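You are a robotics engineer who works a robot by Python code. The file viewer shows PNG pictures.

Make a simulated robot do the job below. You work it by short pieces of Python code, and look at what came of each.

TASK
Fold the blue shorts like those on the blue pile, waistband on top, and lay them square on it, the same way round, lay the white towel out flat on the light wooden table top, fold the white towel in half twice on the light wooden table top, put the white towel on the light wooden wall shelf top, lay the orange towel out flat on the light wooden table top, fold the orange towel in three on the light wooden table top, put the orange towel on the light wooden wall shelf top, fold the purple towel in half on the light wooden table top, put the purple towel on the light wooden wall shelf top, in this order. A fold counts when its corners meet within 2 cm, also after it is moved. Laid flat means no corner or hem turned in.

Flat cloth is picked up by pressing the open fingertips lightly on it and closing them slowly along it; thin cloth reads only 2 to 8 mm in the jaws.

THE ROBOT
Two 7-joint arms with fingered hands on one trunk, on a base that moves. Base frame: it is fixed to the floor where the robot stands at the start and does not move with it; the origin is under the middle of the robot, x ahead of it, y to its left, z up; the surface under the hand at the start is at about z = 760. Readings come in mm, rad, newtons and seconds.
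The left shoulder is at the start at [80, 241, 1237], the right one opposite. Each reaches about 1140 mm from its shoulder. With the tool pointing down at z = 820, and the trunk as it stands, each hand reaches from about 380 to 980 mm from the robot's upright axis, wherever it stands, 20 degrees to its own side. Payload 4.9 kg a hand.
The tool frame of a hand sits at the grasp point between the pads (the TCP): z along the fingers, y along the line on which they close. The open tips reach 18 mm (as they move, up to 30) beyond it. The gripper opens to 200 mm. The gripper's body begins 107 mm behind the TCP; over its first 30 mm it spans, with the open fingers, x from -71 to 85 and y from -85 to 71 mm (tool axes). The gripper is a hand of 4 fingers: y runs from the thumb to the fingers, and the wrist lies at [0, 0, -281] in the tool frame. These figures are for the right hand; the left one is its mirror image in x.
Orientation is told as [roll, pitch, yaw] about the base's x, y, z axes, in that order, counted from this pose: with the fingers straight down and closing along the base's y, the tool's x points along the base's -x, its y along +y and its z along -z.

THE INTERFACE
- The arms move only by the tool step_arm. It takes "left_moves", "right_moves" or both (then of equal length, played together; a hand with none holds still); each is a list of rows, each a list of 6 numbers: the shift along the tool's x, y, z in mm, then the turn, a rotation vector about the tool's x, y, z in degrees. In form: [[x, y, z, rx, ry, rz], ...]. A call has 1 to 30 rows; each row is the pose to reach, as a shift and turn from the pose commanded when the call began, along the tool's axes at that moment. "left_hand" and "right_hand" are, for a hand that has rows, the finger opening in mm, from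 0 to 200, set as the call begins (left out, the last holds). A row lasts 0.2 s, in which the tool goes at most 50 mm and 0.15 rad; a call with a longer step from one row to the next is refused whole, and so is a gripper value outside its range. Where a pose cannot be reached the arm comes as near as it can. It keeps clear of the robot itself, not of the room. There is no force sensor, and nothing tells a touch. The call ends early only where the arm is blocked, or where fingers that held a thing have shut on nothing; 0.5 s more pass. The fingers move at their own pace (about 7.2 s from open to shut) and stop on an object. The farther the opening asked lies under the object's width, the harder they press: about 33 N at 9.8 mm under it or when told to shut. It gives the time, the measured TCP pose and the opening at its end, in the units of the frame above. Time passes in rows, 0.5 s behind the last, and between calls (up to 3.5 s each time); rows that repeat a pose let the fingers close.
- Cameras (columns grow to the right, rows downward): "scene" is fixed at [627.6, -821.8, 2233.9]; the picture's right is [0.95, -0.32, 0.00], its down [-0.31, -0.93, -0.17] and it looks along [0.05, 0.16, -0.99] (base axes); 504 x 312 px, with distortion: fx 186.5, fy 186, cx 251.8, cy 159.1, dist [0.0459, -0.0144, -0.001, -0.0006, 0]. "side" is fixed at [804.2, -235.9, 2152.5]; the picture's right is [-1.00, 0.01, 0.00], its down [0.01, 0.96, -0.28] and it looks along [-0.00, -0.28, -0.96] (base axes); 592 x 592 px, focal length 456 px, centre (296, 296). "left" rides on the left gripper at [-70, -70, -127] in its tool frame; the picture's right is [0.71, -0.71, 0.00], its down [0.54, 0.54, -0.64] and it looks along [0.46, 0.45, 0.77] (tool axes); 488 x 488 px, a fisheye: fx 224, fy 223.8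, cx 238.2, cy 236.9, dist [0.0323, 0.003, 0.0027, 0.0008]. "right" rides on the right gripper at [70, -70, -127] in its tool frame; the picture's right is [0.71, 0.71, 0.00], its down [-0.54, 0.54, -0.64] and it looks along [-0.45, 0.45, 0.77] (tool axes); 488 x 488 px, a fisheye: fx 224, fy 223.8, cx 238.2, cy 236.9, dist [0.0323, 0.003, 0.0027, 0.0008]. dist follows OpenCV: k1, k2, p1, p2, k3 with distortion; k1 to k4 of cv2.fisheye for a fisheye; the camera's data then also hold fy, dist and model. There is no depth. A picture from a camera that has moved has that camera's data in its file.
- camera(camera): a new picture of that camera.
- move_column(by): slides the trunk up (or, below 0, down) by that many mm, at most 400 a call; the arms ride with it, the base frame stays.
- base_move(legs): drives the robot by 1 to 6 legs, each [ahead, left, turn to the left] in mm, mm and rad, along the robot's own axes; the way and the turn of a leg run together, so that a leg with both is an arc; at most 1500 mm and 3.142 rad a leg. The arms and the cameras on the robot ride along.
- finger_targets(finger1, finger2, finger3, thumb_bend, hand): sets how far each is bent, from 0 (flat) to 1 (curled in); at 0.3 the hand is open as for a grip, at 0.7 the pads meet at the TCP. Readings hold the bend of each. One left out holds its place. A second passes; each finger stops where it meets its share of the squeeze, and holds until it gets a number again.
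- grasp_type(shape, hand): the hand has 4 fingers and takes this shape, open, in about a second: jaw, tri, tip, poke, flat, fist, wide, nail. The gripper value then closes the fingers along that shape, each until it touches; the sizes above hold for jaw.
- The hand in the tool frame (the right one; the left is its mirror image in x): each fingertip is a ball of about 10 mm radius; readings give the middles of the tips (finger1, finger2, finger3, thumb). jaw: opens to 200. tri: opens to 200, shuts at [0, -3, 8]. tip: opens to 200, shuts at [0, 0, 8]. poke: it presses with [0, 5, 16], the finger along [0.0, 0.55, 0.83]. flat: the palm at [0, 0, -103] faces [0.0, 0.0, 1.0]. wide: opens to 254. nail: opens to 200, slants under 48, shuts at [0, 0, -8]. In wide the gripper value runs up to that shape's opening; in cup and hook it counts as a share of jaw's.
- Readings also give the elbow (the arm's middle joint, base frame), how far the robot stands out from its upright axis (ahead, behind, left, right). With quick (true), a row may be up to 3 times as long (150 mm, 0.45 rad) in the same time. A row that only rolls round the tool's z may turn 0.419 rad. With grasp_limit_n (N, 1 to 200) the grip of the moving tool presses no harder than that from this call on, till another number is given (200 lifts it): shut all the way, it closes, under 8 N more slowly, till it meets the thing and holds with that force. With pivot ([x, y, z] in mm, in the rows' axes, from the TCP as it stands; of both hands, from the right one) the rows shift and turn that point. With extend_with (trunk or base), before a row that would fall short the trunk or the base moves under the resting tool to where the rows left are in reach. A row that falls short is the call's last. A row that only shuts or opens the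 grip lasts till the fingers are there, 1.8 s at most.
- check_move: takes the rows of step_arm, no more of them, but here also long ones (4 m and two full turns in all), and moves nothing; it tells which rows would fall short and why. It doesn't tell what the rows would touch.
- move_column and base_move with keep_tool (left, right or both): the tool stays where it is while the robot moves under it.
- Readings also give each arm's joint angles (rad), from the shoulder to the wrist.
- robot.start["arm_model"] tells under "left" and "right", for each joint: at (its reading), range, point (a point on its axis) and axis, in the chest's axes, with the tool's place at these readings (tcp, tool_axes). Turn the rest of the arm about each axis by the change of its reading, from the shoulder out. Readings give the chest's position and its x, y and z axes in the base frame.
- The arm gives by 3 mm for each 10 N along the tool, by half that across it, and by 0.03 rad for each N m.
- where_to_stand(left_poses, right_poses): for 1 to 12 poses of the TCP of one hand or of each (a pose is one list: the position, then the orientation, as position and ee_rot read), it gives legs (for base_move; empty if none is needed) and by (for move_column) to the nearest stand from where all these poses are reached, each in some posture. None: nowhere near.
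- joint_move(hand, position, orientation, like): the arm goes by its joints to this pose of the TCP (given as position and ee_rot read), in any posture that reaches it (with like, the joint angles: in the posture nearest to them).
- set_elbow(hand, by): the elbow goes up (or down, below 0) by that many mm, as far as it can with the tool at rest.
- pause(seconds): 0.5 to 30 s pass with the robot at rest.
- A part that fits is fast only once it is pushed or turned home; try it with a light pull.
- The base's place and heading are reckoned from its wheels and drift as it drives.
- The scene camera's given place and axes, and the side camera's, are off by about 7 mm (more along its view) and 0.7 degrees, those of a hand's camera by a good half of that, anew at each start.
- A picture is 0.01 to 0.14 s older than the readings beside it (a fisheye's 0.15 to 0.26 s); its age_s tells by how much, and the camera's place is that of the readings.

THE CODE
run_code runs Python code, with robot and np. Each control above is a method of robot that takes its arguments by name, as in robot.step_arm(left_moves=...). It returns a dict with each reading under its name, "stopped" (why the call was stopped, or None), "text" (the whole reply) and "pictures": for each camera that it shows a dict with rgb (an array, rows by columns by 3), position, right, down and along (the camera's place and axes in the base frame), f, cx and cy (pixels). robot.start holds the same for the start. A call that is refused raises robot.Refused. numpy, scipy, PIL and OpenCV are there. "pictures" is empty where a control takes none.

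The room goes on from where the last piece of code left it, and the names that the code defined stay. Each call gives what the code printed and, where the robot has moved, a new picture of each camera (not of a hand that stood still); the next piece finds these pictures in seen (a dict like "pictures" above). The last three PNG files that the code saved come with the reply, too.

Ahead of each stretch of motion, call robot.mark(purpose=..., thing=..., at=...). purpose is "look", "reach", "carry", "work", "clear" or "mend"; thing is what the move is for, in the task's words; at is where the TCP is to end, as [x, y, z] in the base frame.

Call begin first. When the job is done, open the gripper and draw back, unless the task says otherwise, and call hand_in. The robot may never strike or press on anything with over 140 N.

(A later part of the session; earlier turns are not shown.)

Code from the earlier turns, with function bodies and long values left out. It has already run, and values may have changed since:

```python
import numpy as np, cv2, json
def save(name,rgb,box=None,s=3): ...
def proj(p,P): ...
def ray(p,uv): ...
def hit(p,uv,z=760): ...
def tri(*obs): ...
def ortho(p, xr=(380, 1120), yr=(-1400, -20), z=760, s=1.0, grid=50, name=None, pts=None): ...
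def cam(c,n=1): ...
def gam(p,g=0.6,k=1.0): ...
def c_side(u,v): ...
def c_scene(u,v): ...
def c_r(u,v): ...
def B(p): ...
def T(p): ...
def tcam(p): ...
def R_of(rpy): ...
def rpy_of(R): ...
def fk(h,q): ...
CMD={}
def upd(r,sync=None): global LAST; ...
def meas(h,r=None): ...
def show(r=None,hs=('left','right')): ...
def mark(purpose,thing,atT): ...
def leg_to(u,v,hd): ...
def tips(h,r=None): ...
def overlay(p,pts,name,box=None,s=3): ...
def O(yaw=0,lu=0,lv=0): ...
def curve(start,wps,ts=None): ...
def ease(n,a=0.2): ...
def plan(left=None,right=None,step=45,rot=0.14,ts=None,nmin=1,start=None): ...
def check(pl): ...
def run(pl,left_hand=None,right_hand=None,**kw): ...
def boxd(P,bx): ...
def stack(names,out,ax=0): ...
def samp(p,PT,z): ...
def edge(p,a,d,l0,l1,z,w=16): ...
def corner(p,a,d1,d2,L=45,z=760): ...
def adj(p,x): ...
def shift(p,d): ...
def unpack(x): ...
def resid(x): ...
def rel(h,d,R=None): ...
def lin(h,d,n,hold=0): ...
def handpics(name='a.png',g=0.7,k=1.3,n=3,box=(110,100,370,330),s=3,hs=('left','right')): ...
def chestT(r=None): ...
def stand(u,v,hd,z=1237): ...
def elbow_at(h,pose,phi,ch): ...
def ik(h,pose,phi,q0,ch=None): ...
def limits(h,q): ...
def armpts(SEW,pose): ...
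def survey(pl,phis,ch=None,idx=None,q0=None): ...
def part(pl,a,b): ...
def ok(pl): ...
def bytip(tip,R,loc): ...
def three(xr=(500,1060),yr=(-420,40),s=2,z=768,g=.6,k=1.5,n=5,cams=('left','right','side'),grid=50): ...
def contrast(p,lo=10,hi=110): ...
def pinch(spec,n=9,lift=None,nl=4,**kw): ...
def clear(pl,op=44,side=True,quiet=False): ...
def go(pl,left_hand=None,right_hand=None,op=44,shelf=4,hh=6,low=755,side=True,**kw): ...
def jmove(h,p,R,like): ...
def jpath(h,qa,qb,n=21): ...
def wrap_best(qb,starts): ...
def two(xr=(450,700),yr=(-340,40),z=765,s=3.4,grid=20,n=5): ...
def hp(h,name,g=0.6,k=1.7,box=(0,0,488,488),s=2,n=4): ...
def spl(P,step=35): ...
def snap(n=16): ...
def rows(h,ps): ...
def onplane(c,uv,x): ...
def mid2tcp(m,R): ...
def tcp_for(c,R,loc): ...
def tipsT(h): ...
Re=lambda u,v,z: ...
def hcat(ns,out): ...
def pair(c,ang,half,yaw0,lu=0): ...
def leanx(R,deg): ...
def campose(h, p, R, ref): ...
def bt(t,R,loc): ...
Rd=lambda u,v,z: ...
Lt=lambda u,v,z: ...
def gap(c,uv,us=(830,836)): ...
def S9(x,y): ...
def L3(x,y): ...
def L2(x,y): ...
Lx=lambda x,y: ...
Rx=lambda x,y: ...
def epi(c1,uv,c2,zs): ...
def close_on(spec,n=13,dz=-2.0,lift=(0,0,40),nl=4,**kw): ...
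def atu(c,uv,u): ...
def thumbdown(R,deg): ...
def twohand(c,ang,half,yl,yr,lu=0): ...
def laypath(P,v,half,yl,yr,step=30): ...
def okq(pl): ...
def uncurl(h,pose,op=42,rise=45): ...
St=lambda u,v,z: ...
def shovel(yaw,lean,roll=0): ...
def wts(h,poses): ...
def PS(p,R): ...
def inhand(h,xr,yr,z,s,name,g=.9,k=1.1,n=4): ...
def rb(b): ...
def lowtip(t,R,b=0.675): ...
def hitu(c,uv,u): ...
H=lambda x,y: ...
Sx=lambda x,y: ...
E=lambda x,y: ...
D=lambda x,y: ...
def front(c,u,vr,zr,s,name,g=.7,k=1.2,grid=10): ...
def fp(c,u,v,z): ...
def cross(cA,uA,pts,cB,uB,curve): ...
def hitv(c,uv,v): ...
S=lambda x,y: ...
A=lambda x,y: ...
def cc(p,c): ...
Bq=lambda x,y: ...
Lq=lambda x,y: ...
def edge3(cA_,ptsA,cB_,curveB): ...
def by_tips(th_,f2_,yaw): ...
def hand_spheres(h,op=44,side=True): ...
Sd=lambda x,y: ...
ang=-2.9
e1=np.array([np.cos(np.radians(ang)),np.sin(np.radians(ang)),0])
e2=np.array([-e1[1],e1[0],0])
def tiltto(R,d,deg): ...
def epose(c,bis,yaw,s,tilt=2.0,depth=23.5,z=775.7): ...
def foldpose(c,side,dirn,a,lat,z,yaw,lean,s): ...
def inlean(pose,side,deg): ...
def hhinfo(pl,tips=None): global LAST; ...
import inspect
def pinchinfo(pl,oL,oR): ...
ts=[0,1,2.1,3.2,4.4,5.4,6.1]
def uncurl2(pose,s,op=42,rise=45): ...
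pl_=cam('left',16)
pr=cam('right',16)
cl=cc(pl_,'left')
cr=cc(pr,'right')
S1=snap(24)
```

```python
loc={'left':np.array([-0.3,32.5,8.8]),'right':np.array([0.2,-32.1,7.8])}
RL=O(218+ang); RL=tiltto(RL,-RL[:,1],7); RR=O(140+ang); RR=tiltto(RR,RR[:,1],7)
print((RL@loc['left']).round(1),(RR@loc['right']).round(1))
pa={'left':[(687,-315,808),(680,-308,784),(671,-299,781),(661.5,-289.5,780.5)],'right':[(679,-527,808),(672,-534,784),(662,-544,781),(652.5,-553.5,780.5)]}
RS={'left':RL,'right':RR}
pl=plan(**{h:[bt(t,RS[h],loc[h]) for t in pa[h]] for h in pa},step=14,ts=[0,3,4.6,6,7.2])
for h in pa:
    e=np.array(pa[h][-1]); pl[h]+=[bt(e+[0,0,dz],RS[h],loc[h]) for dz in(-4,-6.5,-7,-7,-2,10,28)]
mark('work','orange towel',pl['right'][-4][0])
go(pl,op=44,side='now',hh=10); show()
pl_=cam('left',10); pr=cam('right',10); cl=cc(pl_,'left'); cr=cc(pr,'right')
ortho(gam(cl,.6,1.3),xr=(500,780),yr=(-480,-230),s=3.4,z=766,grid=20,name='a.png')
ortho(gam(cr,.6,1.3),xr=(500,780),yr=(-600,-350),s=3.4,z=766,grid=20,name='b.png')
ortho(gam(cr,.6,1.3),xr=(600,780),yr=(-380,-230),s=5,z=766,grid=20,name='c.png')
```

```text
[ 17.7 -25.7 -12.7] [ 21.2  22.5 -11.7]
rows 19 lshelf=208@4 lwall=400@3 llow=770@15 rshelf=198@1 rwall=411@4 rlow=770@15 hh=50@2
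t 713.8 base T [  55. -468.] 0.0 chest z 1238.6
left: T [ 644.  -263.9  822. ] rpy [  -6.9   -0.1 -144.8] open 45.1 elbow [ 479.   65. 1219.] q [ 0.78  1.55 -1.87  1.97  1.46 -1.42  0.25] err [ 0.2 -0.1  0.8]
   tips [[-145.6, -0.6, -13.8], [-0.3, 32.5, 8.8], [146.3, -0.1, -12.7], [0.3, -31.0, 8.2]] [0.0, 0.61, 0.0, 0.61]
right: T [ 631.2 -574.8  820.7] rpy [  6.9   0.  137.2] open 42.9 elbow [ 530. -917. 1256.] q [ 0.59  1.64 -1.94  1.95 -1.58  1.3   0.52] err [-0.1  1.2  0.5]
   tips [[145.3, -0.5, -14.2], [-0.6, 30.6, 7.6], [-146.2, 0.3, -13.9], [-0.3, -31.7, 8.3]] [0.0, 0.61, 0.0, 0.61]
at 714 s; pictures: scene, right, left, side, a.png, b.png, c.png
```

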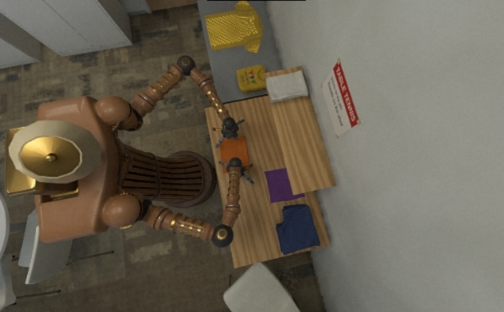

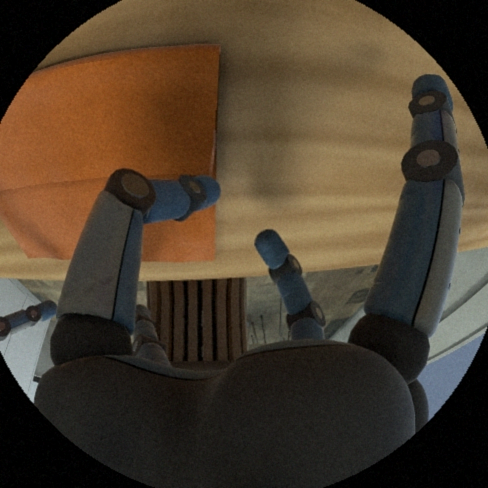

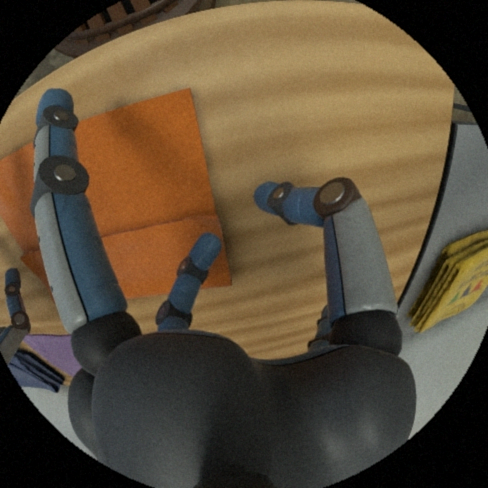

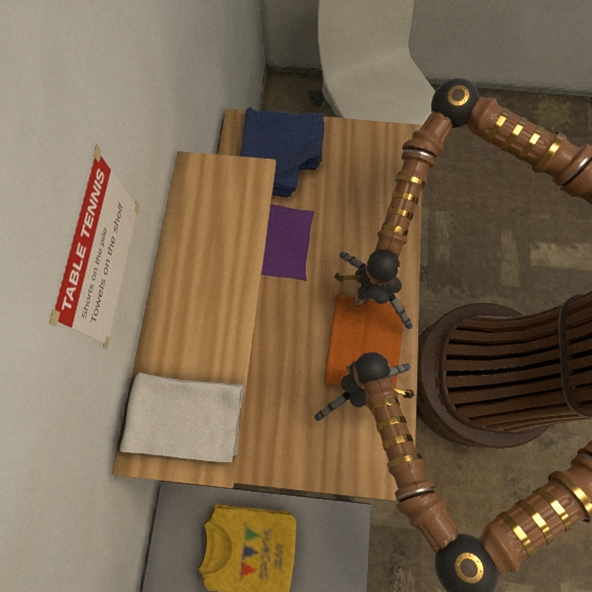

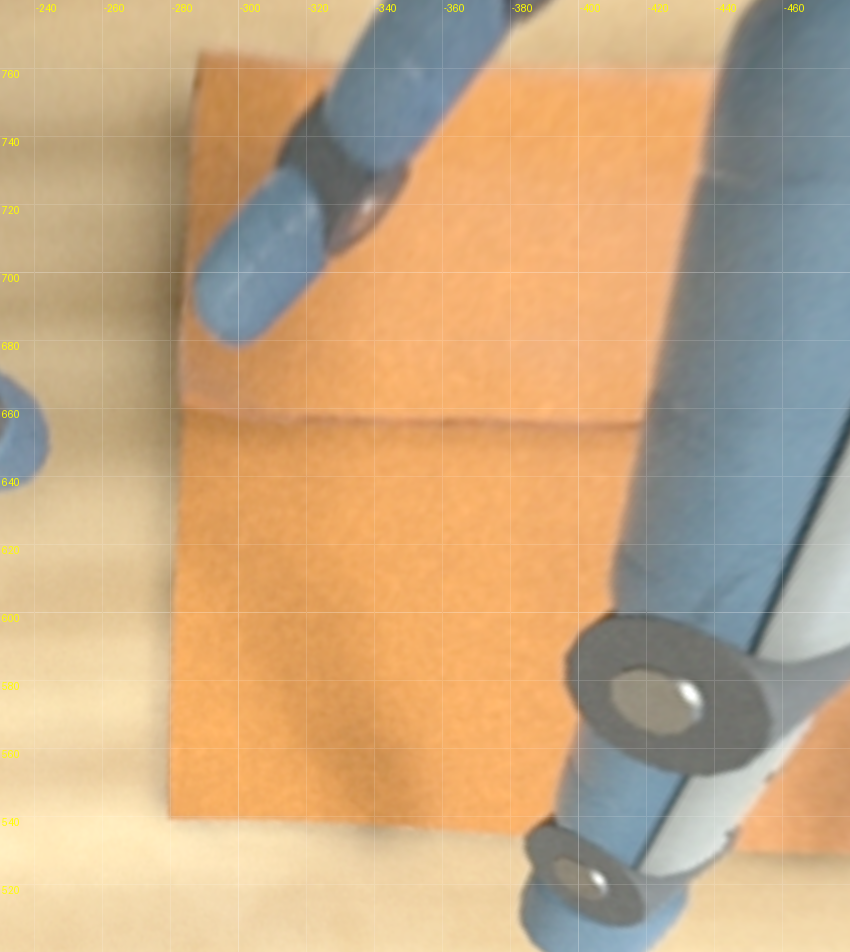

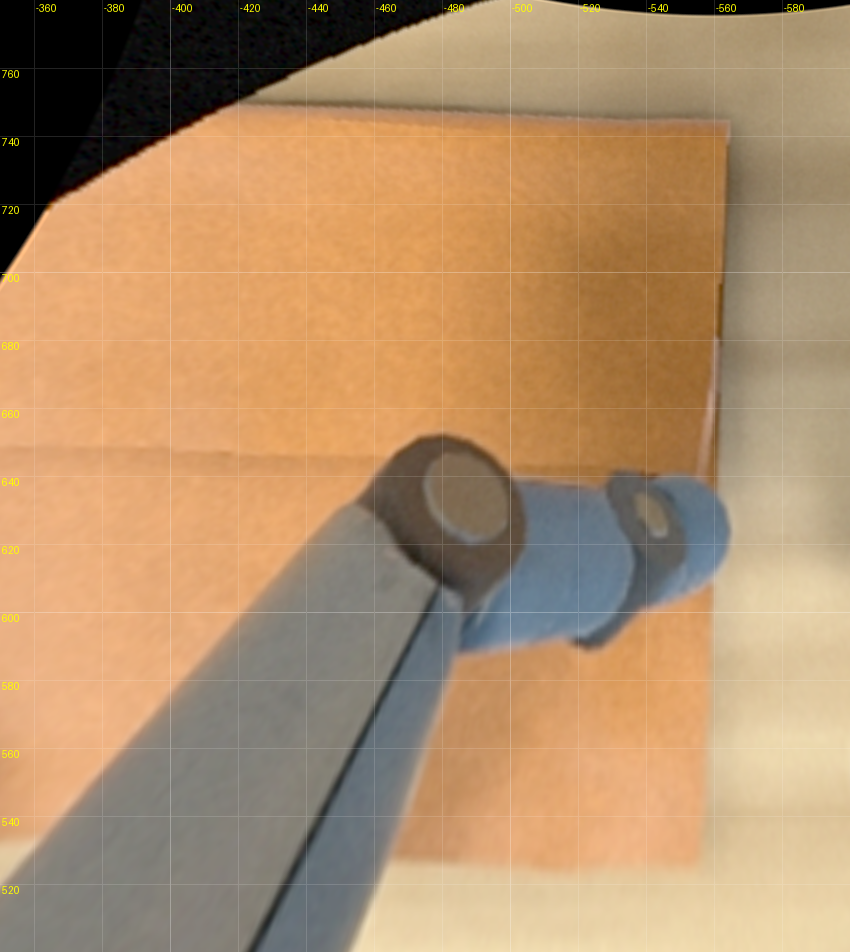

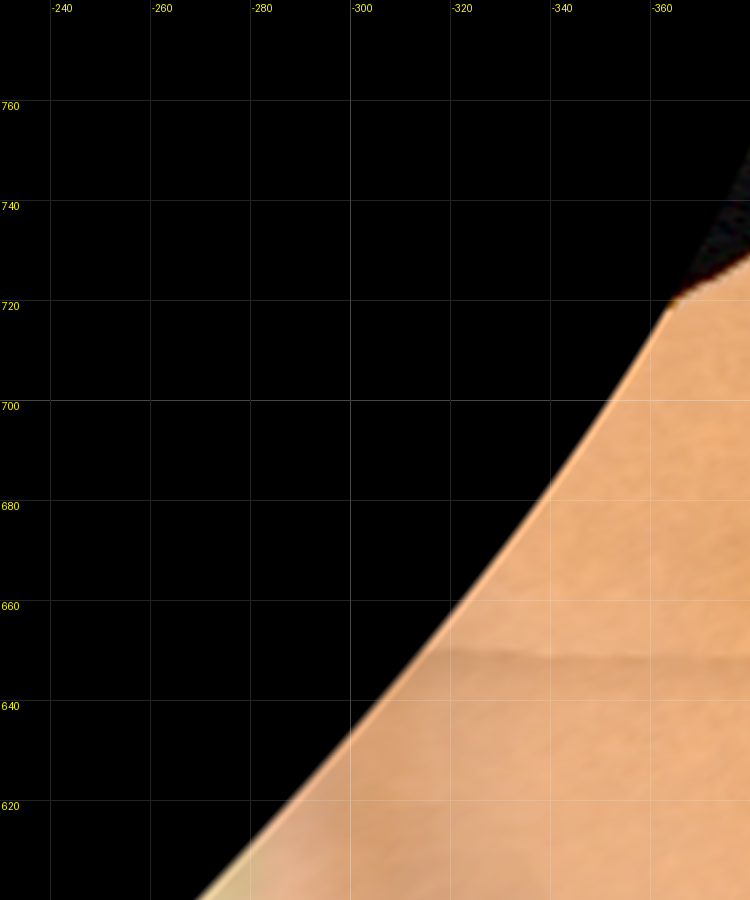

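```python
NL=np.array([539.5,-280,0.]); NR=np.array([525,-556,0.])
PL,yL=epose(NL,e1-e2,216+ang,1); PR,yR=epose(NR,e1+e2,144+ang,-1)
wl=[((52,33,820,248,0),4),((74,32,841,282,0),6),((103,32,851,312,3),6),((133,32,841,324,11),4),((157,32,822,324,20),2),((172,31.5,799,322,26),0)]
wr=[((52,33,820,144,0),6),((74,32,841,142,0),8),((103,32,851,118,2),10),((133,32,841,82,10),8),((157,32,822,54,19),3),((172,31.5,799,40,26),0)]
FLw=[inlean(foldpose(NL,e2,e1,*w,1),e2,k) for w,k in wl]
FRw=[inlean(foldpose(NR,-e2,e1,*w,-1),-e2,k) for w,k in wr]
st={'left':(PL[0]+yL*22+[8,0,26],PL[1]),'right':(PR[0]+yR*22+[8,0,26],PR[1])}
pf=plan(left=FLw,right=FRw,step=22,rot=0.148,ts=ts,start=st)
TIPS2={'left':[[-135,0,-5],[0,21,4],[135,0,-5],[0,1,5]],'right':[[135,0,-5],[0,-1.5,5],[-135,0,-5],[0,-21,4]]}
print([x[0] for x in hhinfo(pf,TIPS2)]); check({h:[st[h]]+pf[h] for h in pf})
pl=plan(left=[(PL[0]+[22,8,34],PL[1]),(PL[0]+[0,0,22],PL[1])],right=[(PR[0]+[22,-8,34],PR[1]),(PR[0]+[0,0,22],PR[1])],step=26)
mark('reach','orange towel',PR[0])
go(pl,left_hand=56,right_hand=56,op=56); show()
pl_=cam('left',6); pr=cam('right',6); cl=cc(pl_,'left'); cr=cc(pr,'right')
ortho(gam(cl,.6,1.3),xr=(490,610),yr=(-350,-230),s=6,z=763,grid=10,name='a.png',pts=[NL])
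ortho(gam(cr,.6,1.3),xr=(480,680),yr=(-610,-490),s=5,z=763,grid=10,name='b.png',pts=[NR])
```

```text
[25, 21, 16, 16, 22, 33, 45, 45, 34, 28, 29, 39, 53, 62, 56, 46, 38, 35, 40, 51, 50, 37, 26, 20, 19, 21, 23, 25, 27]
every row is in reach
left fingertips at the last pose, as now bent (base frame): [[776.0, -497.0, 811.0], [691.0, -376.0, 778.0], [577.0, -283.0, 810.0], [649.0, -416.0, 806.0]]
right fingertips at the last pose, as now bent (base frame): [[516.0, -683.0, 811.0], [622.0, -576.0, 805.0], [767.0, -533.0, 812.0], [651.0, -624.0, 778.0]]
rows 5 lshelf=255@0 lwall=439@0 llow=778@4 rshelf=242@0 rwall=455@0 rlow=778@4 hh=52@4
t 715.7 base T [  55. -468.] 0.0 chest z 1239.0
left: T [ 555.6 -297.4  797.6] rpy [   2.2    0.  -146.7] open 57.0 elbow [ 443.   99. 1183.] q [ 0.89  1.48 -1.94  2.25  1.24 -1.32  0.42] err [ 0.3  0.  -0.1]
   tips [[-145.6, -0.6, -13.8], [0.4, 38.1, 7.9], [146.3, -0.1, -12.7], [-0.3, -38.4, 8.6]] [0.0, 0.59, 0.0, 0.58]
right: T [ 542.8 -538.9  798.6] rpy [ -1.8  -0.2 140.8] open 54.4 elbow [ 522. -933. 1232.] q [ 0.62  1.59 -2.    2.23 -1.85  1.2   0.77] err [0.3 1.3 0.9]
   tips [[145.3, -0.5, -14.2], [-0.1, 36.8, 8.7], [-146.0, 0.1, -12.8], [0.4, -36.6, 8.1]] [0.0, 0.59, 0.0, 0.59]
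at 716 s; pictures: scene, right, left, side, a.png, b.png
```

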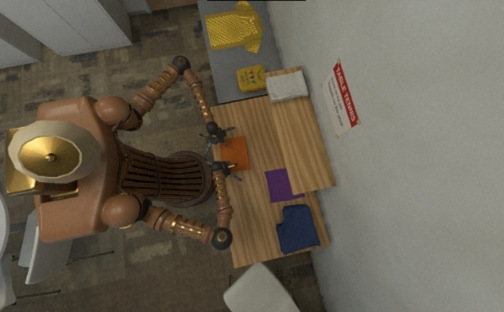

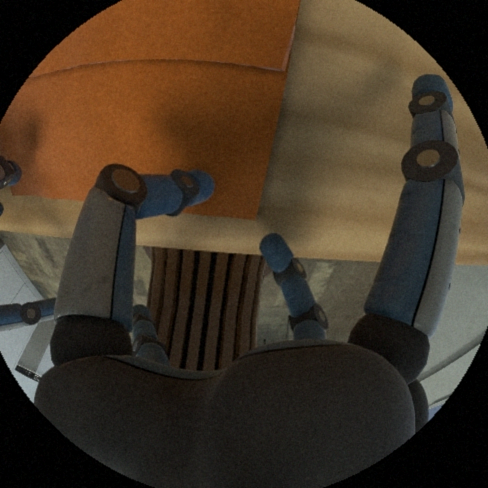

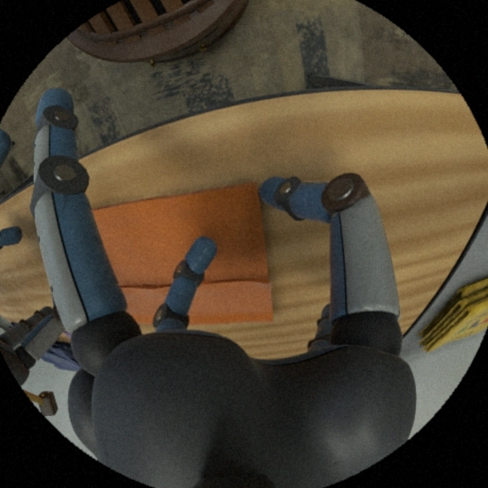

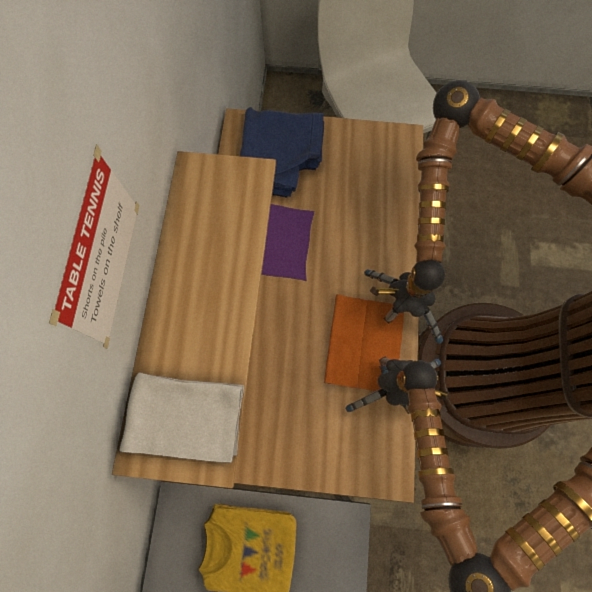

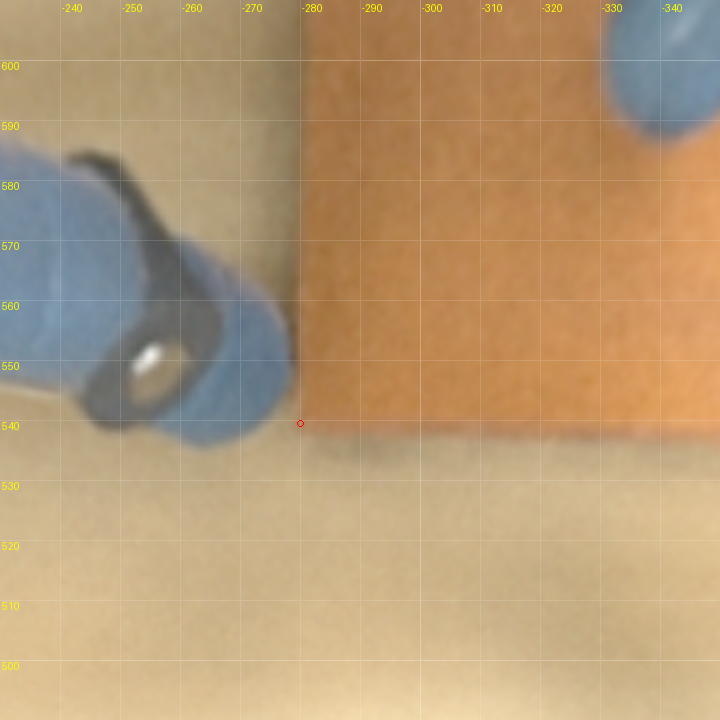

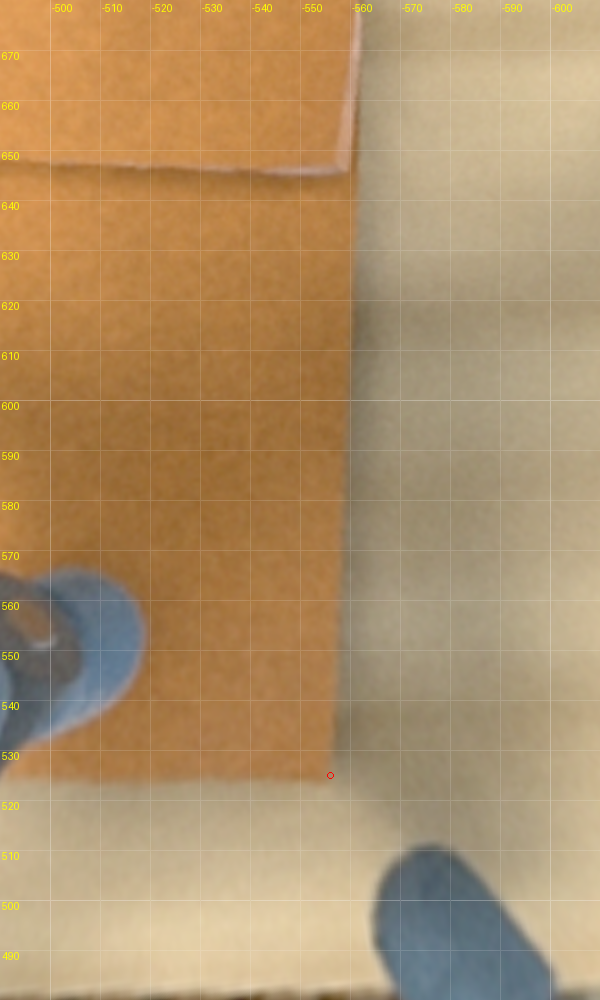

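```python
PL=(PL[0]+[-1,0,0],PL[1]); PR=(PR[0]+[-0.5,-1,-0.4],PR[1])
pl={h:[(P_[0]+[0,0,dz],P_[1]) for dz in(13,5,0)] for h,P_ in(('left',PL),('right',PR))}
go(pl,op=56)
mark('work','orange towel',FRw[-1][0])
close_on({'left':yL*22,'right':yR*22},n=12,dz=-1.5,lift=(8,0,26),nl=3); show()
pl_=cam('left',6); pr=cam('right',6)
save('a.png',gam(pl_,.6,1.25)['rgb'],(150,130,330,310),4)
save('b.png',gam(pr,.6,1.25)['rgb'],(150,130,330,310),4)
```

```text
rows 3 lshelf=349@0 lwall=514@2 llow=756@2 rshelf=327@0 rwall=535@2 rlow=756@2 hh=53@0
t 721.0 base T [  55. -468.] 0.0 chest z 1238.3
left: T [ 574.3 -315.7  800.1] rpy [   2.1    0.  -146.8] open 12.2 elbow [ 460.   82. 1181.] q [ 0.83  1.47 -1.91  2.2   1.27 -1.33  0.42] err [0.1 0.2 0.1]
   tips [[-118.3, 0.3, 5.5], [0.0, 19.8, 4.7], [117.9, -0.3, 5.3], [0.1, -0.6, 5.4]] [0.24, 0.67, 0.25, 0.7]
right: T [ 563.5 -522.7  799.2] rpy [ -1.8  -0.2 140.8] open 5.8 elbow [ 530. -917. 1230.] q [ 0.59  1.59 -1.98  2.16 -1.82  1.2   0.74] err [-0.3  1.4 -0.4]
   tips [[145.3, -0.5, -14.2], [0.5, 4.2, 10.4], [-144.9, -0.2, -13.1], [0.2, -21.4, 8.4]] [0.0, 0.7, 0.0, 0.66]
at 721 s; pictures: scene, right, left, side, a.png, b.png
```

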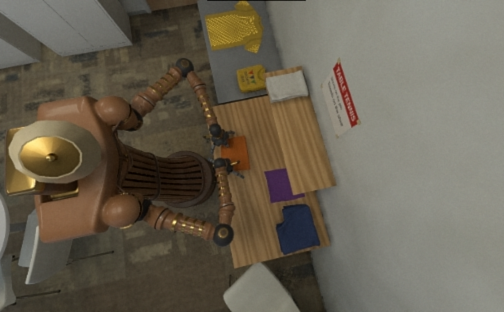

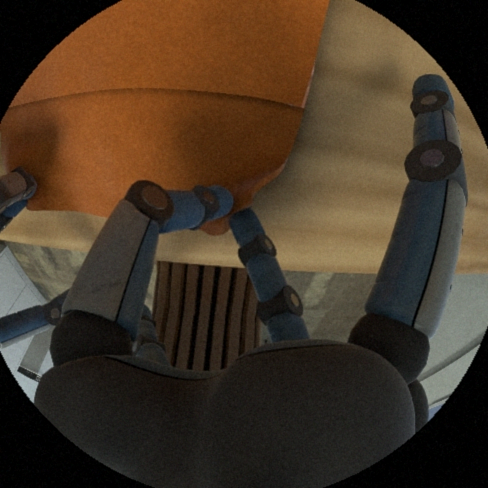

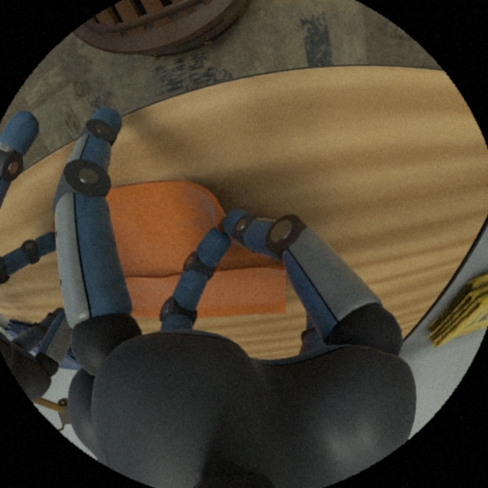

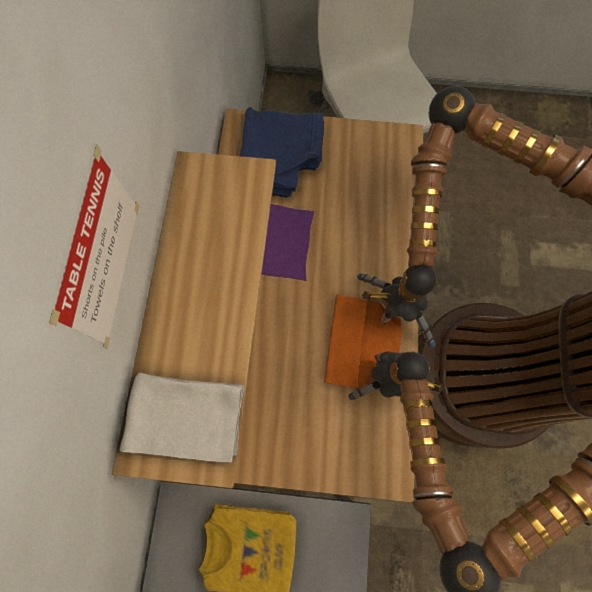

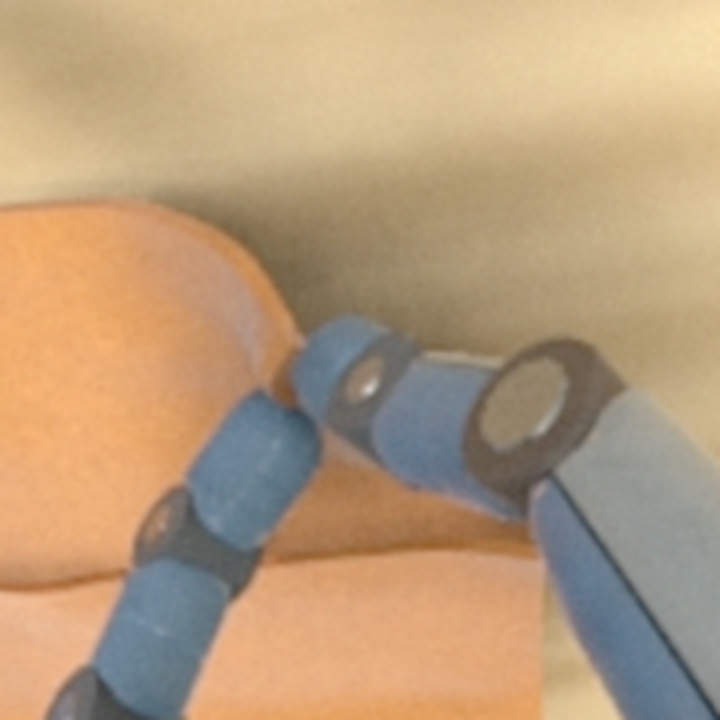

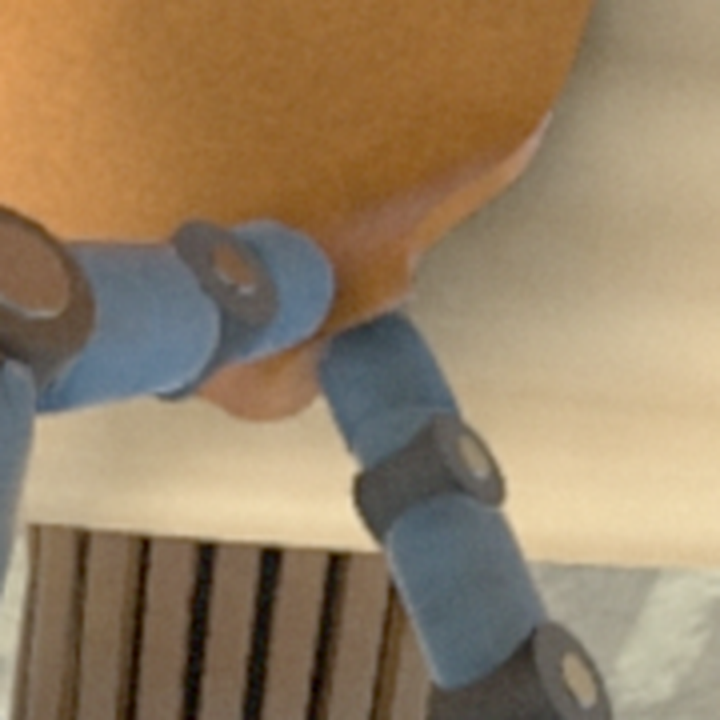

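```python
r=robot.camera(camera='right'); 
print({k:r[k] for k in r if 'right_' in k and ('open' in k or 'tips' in k or 'bend' in k)}, r.get('time'))
pf=plan(left=FLw,right=FRw,step=22,rot=0.148,ts=ts)
print([x[0] for x in hhinfo(pf)]); pinchinfo({h:pf[h][::4] for h in pf},[0,10,5],[0,-10,5])
save('b.png',gam(cam('right',12),.6,1.3)['rgb'],(190,170,290,260),9)
```

```text
{} None
[39, 37, 36, 38, 44, 52, 61, 56, 49, 45, 47, 53, 63, 62, 48, 36, 27, 25, 31, 44, 33, 20, 13, 15, 20, 26, 31, 35, 37]
[ 581. -324.  797.] [ 571. -516.  796.] 192
[ 593. -322.  809.] [ 580. -517.  809.] 196
[ 612. -317.  829.] [ 598. -519.  830.] 203
[ 635. -312.  842.] [ 623. -522.  844.] 209
[ 659. -312.  842.] [ 651. -527.  844.] 216
[ 683. -313.  829.] [ 675. -533.  830.] 220
[ 704. -314.  807.] [ 694. -537.  807.] 223
[ 714. -315.  790.] [ 702. -539.  790.] 224
at 721 s; pictures: b.png
```

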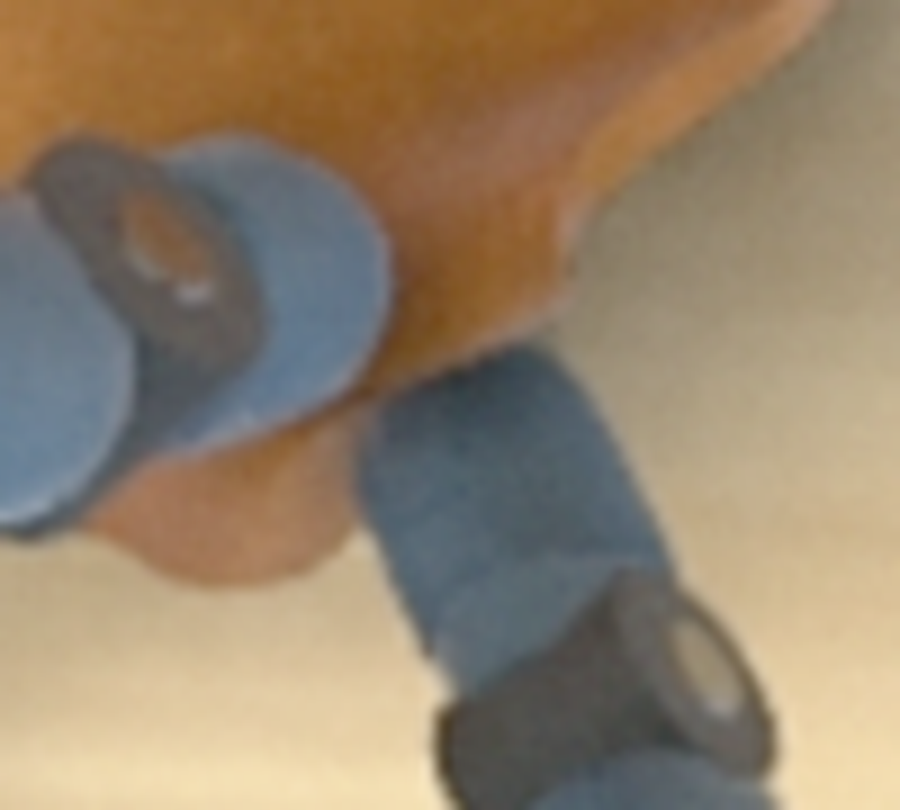

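```python
mark('work','orange towel',FRw[-1][0])
go(pf,side='now',hh=5); show()
c=three(xr=(600,820),yr=(-600,-240),s=2.7,z=769,g=.7,k=1.2,n=6,grid=20)
```

```text
rows 29 lshelf=113@28 lwall=367@28 llow=782@28 rshelf=130@28 rwall=373@28 rlow=778@28 hh=13@22
t 727.5 base T [  55. -468.] 0.0 chest z 1239.2
left: T [ 710.3 -320.9  798.4] rpy [-25.8  -0.2 -40.7] open 11.8 elbow [ 467.   38. 1085.] q [ 0.76  1.22 -1.6   1.54  1.67 -1.5   1.62] err [ 0.7 -0.8 -0.6]
   tips [[-116.1, 0.1, 6.1], [-2.2, 20.4, 4.3], [115.6, 0.3, 5.7], [0.1, -0.6, 5.4]] [0.26, 0.68, 0.27, 0.7]
right: T [ 698.3 -531.8  798.6] rpy [26.1  0.1 37.3] open 0.0 elbow [ 514. -936. 1172.] q [ 0.65  1.44 -1.85  1.59 -1.24  1.18  1.75] err [-0.1  1.4 -0.4]
   tips [[116.6, 0.0, 6.0], [2.0, 4.4, 10.4], [-115.9, 0.4, 6.3], [0.5, -13.6, 9.7]] [0.26, 0.69, 0.26, 0.7]
at 728 s; pictures: scene, right, left, side, a.png, b.png, c.png
```

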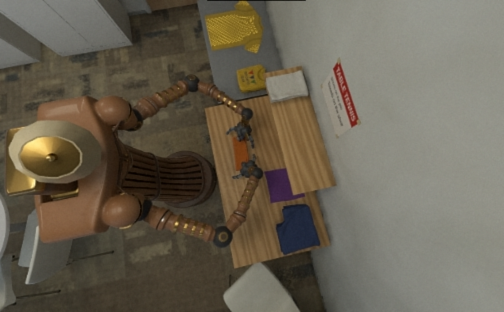

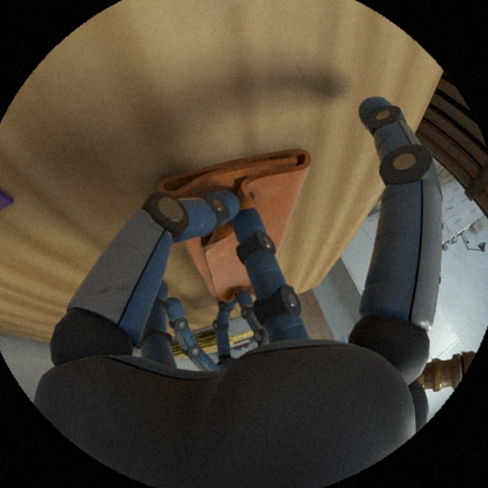

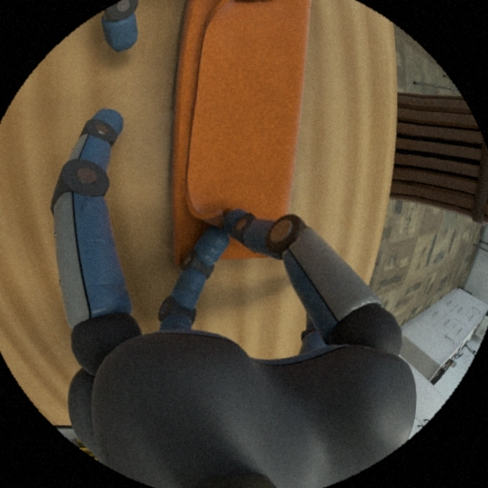

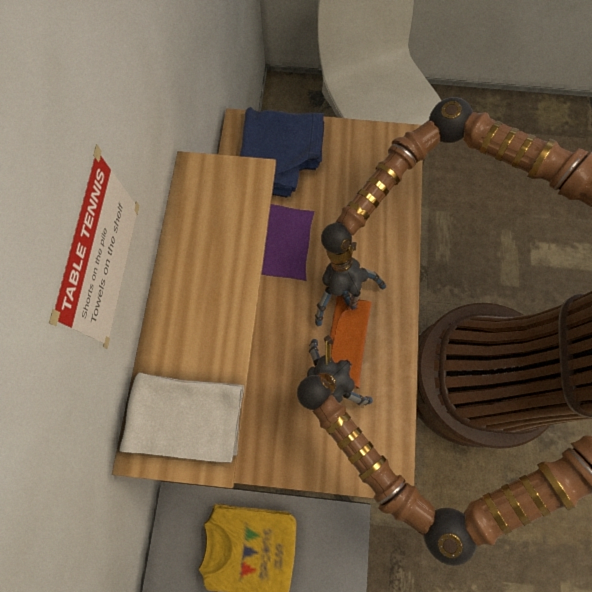

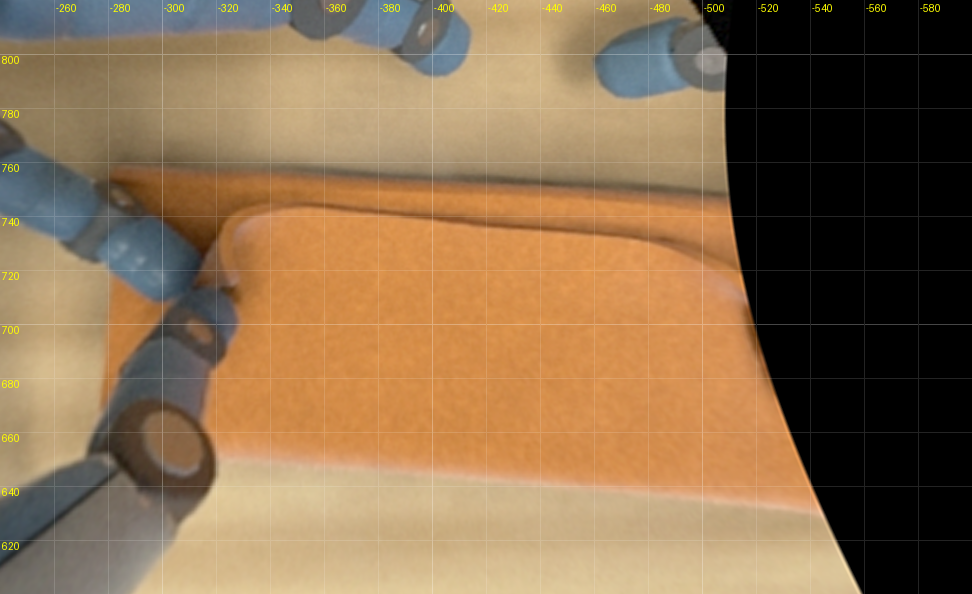

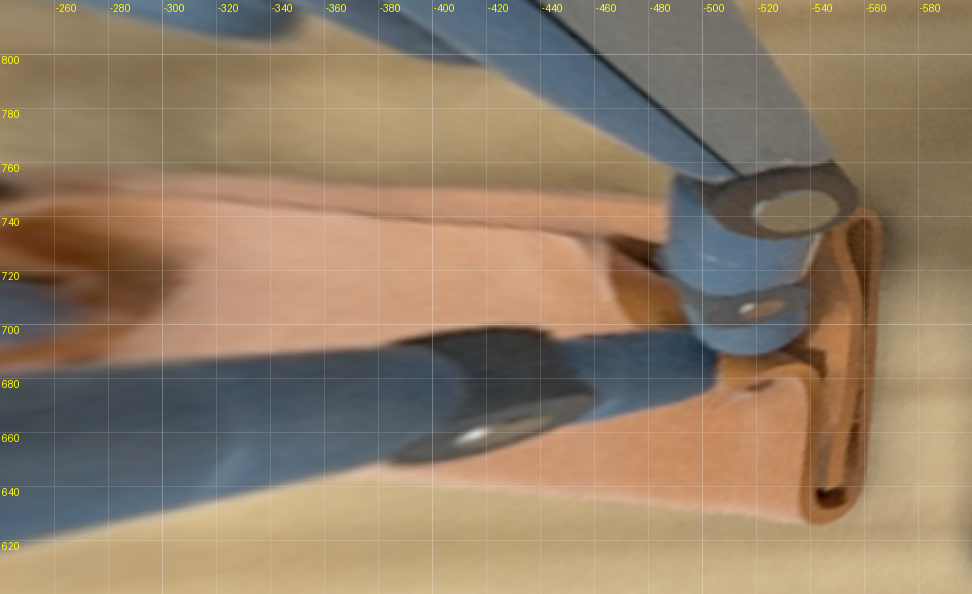

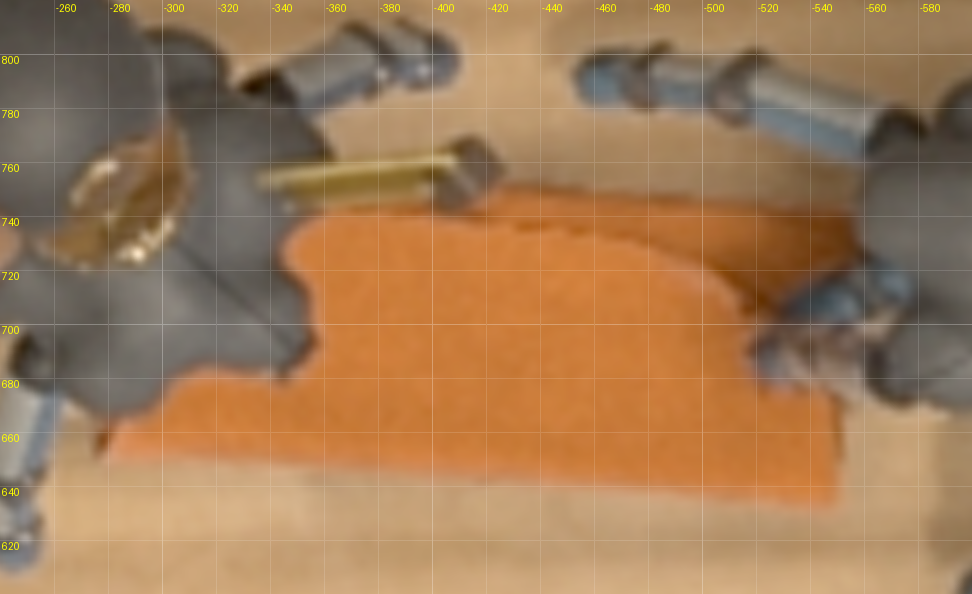

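```python
pr=cam('right',16); pl_=cam('left',10)
save('a.png',gam(pr,.6,1.3)['rgb'],(150,135,325,290),6)
save('b.png',gam(pl_,.6,1.3)['rgb'],(165,170,305,280),6)
save('c.png',gam(pl_,.6,1.3)['rgb'],(170,0,320,70),6)
```

```text
at 728 s; pictures: a.png, b.png, c.png
```

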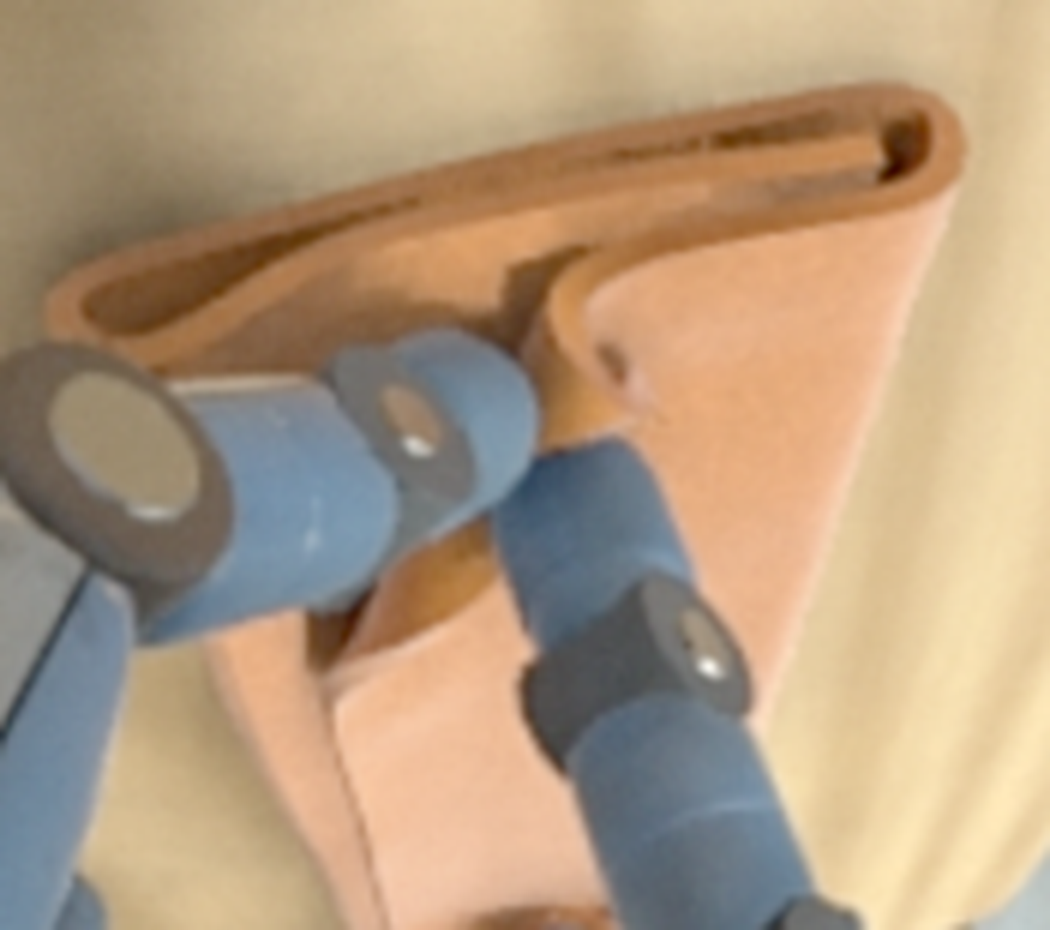

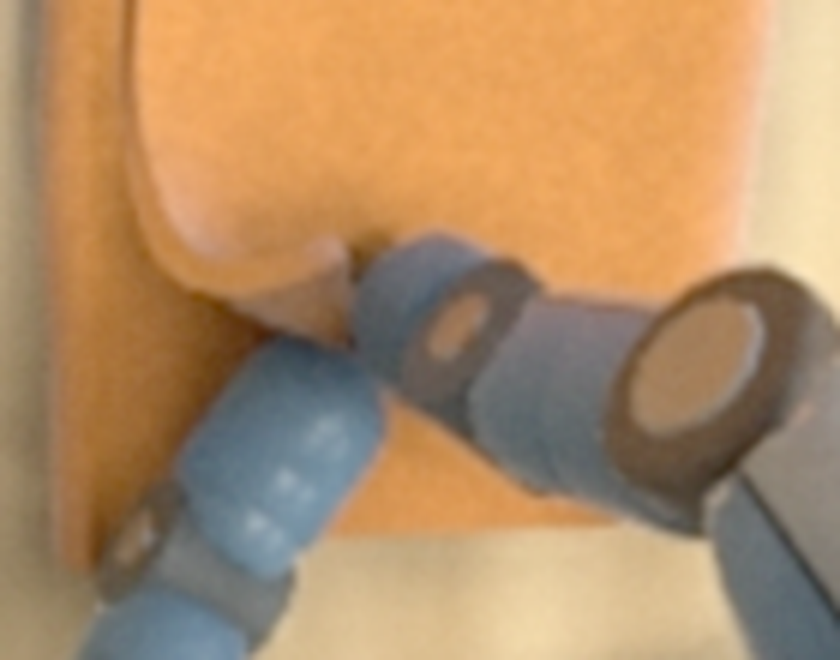

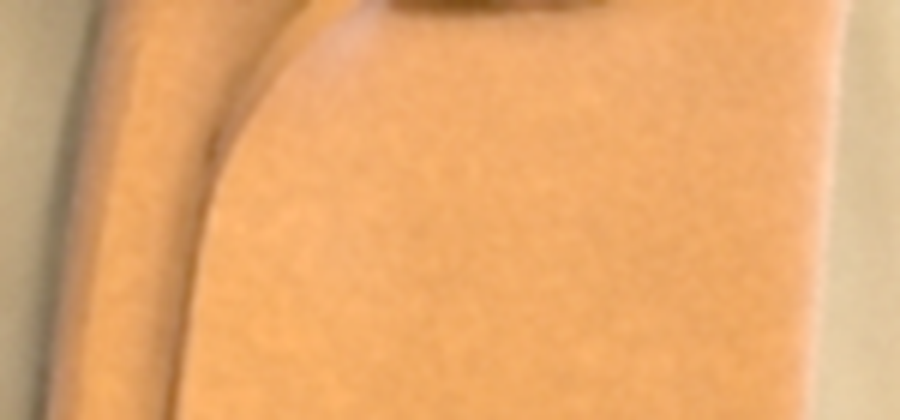

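```python
fl=foldpose(NL,e2,e1,179,31,798,322,26,1); fr=foldpose(NR,-e2,e1,183,30,798,40,26,-1)
pl=plan(left=[fl],right=[fr],step=5)
mark('work','orange towel',fr[0])
go(pl,side='now',hh=5)
pl={'left':uncurl2(CMD['left'],1,rise=30),'right':uncurl2(CMD['right'],-1,rise=30)}
for h,y,s in(('left',322,1),('right',40,-1)):
    R=O(y+ang)
    for k,f in zip((-4,-3,-2,-1),(.9,.7,.5,.3)):
        pl[h][k]=(pl[h][k][0],tiltto(R,-s*R[:,1],26*f))
mark('clear','orange towel',pl['right'][-1][0])
go(pl,left_hand=44,right_hand=44,op=44,side=True,hh=0); show()
pr=cam('right',12); pl_=cam('left',12); cl=cc(pl_,'left'); cr=cc(pr,'right')
save('a.png',gam(pr,.6,1.3)['rgb'],(150,135,345,310),5)
save('b.png',gam(pl_,.6,1.3)['rgb'],(150,100,345,310),5)
S1=snap(10); ortho(gam(S1,.8,1.2),xr=(600,820),yr=(-600,-240),s=2.7,z=772,grid=20,name='c.png')
```

```text
rows 3 lshelf=107@2 lwall=360@2 llow=781@1 rshelf=120@2 rwall=373@2 rlow=779@2 hh=44@0
rows 12 lshelf=91@7 lwall=345@10 llow=769@0 rshelf=106@7 rwall=347@9 rlow=769@0 hh=24@0
t 731.4 base T [  55. -468.] 0.0 chest z 1238.6
left: T [ 733.8 -301.8  841.3] rpy [ -7.7   0.1 -41. ] open 44.2 elbow [ 486.   43. 1149.] q [ 0.73  1.38 -1.64  1.7   1.49 -1.49  1.82] err [ 0.8 -0.6  0.1]
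   tips [[-146.1, 0.1, -12.7], [0.9, 32.8, 8.1], [146.3, -0.6, -11.9], [-0.1, -31.3, 8.1]] [0.0, 0.61, 0.0, 0.61]
right: T [ 724.8 -554.3  841.2] rpy [ 8.  -0.1 36.8] open 44.5 elbow [ 530. -918. 1254.] q [ 0.59  1.63 -1.89  1.71 -1.42  1.18  1.99] err [ 0.5  0.8 -0. ]
   tips [[146.1, 0.0, -12.8], [0.4, 32.0, 7.7], [-146.5, -0.1, -12.6], [-0.6, -31.9, 8.2]] [0.0, 0.61, 0.0, 0.61]
at 731 s; pictures: scene, right, left, side, a.png, b.png, c.png
```

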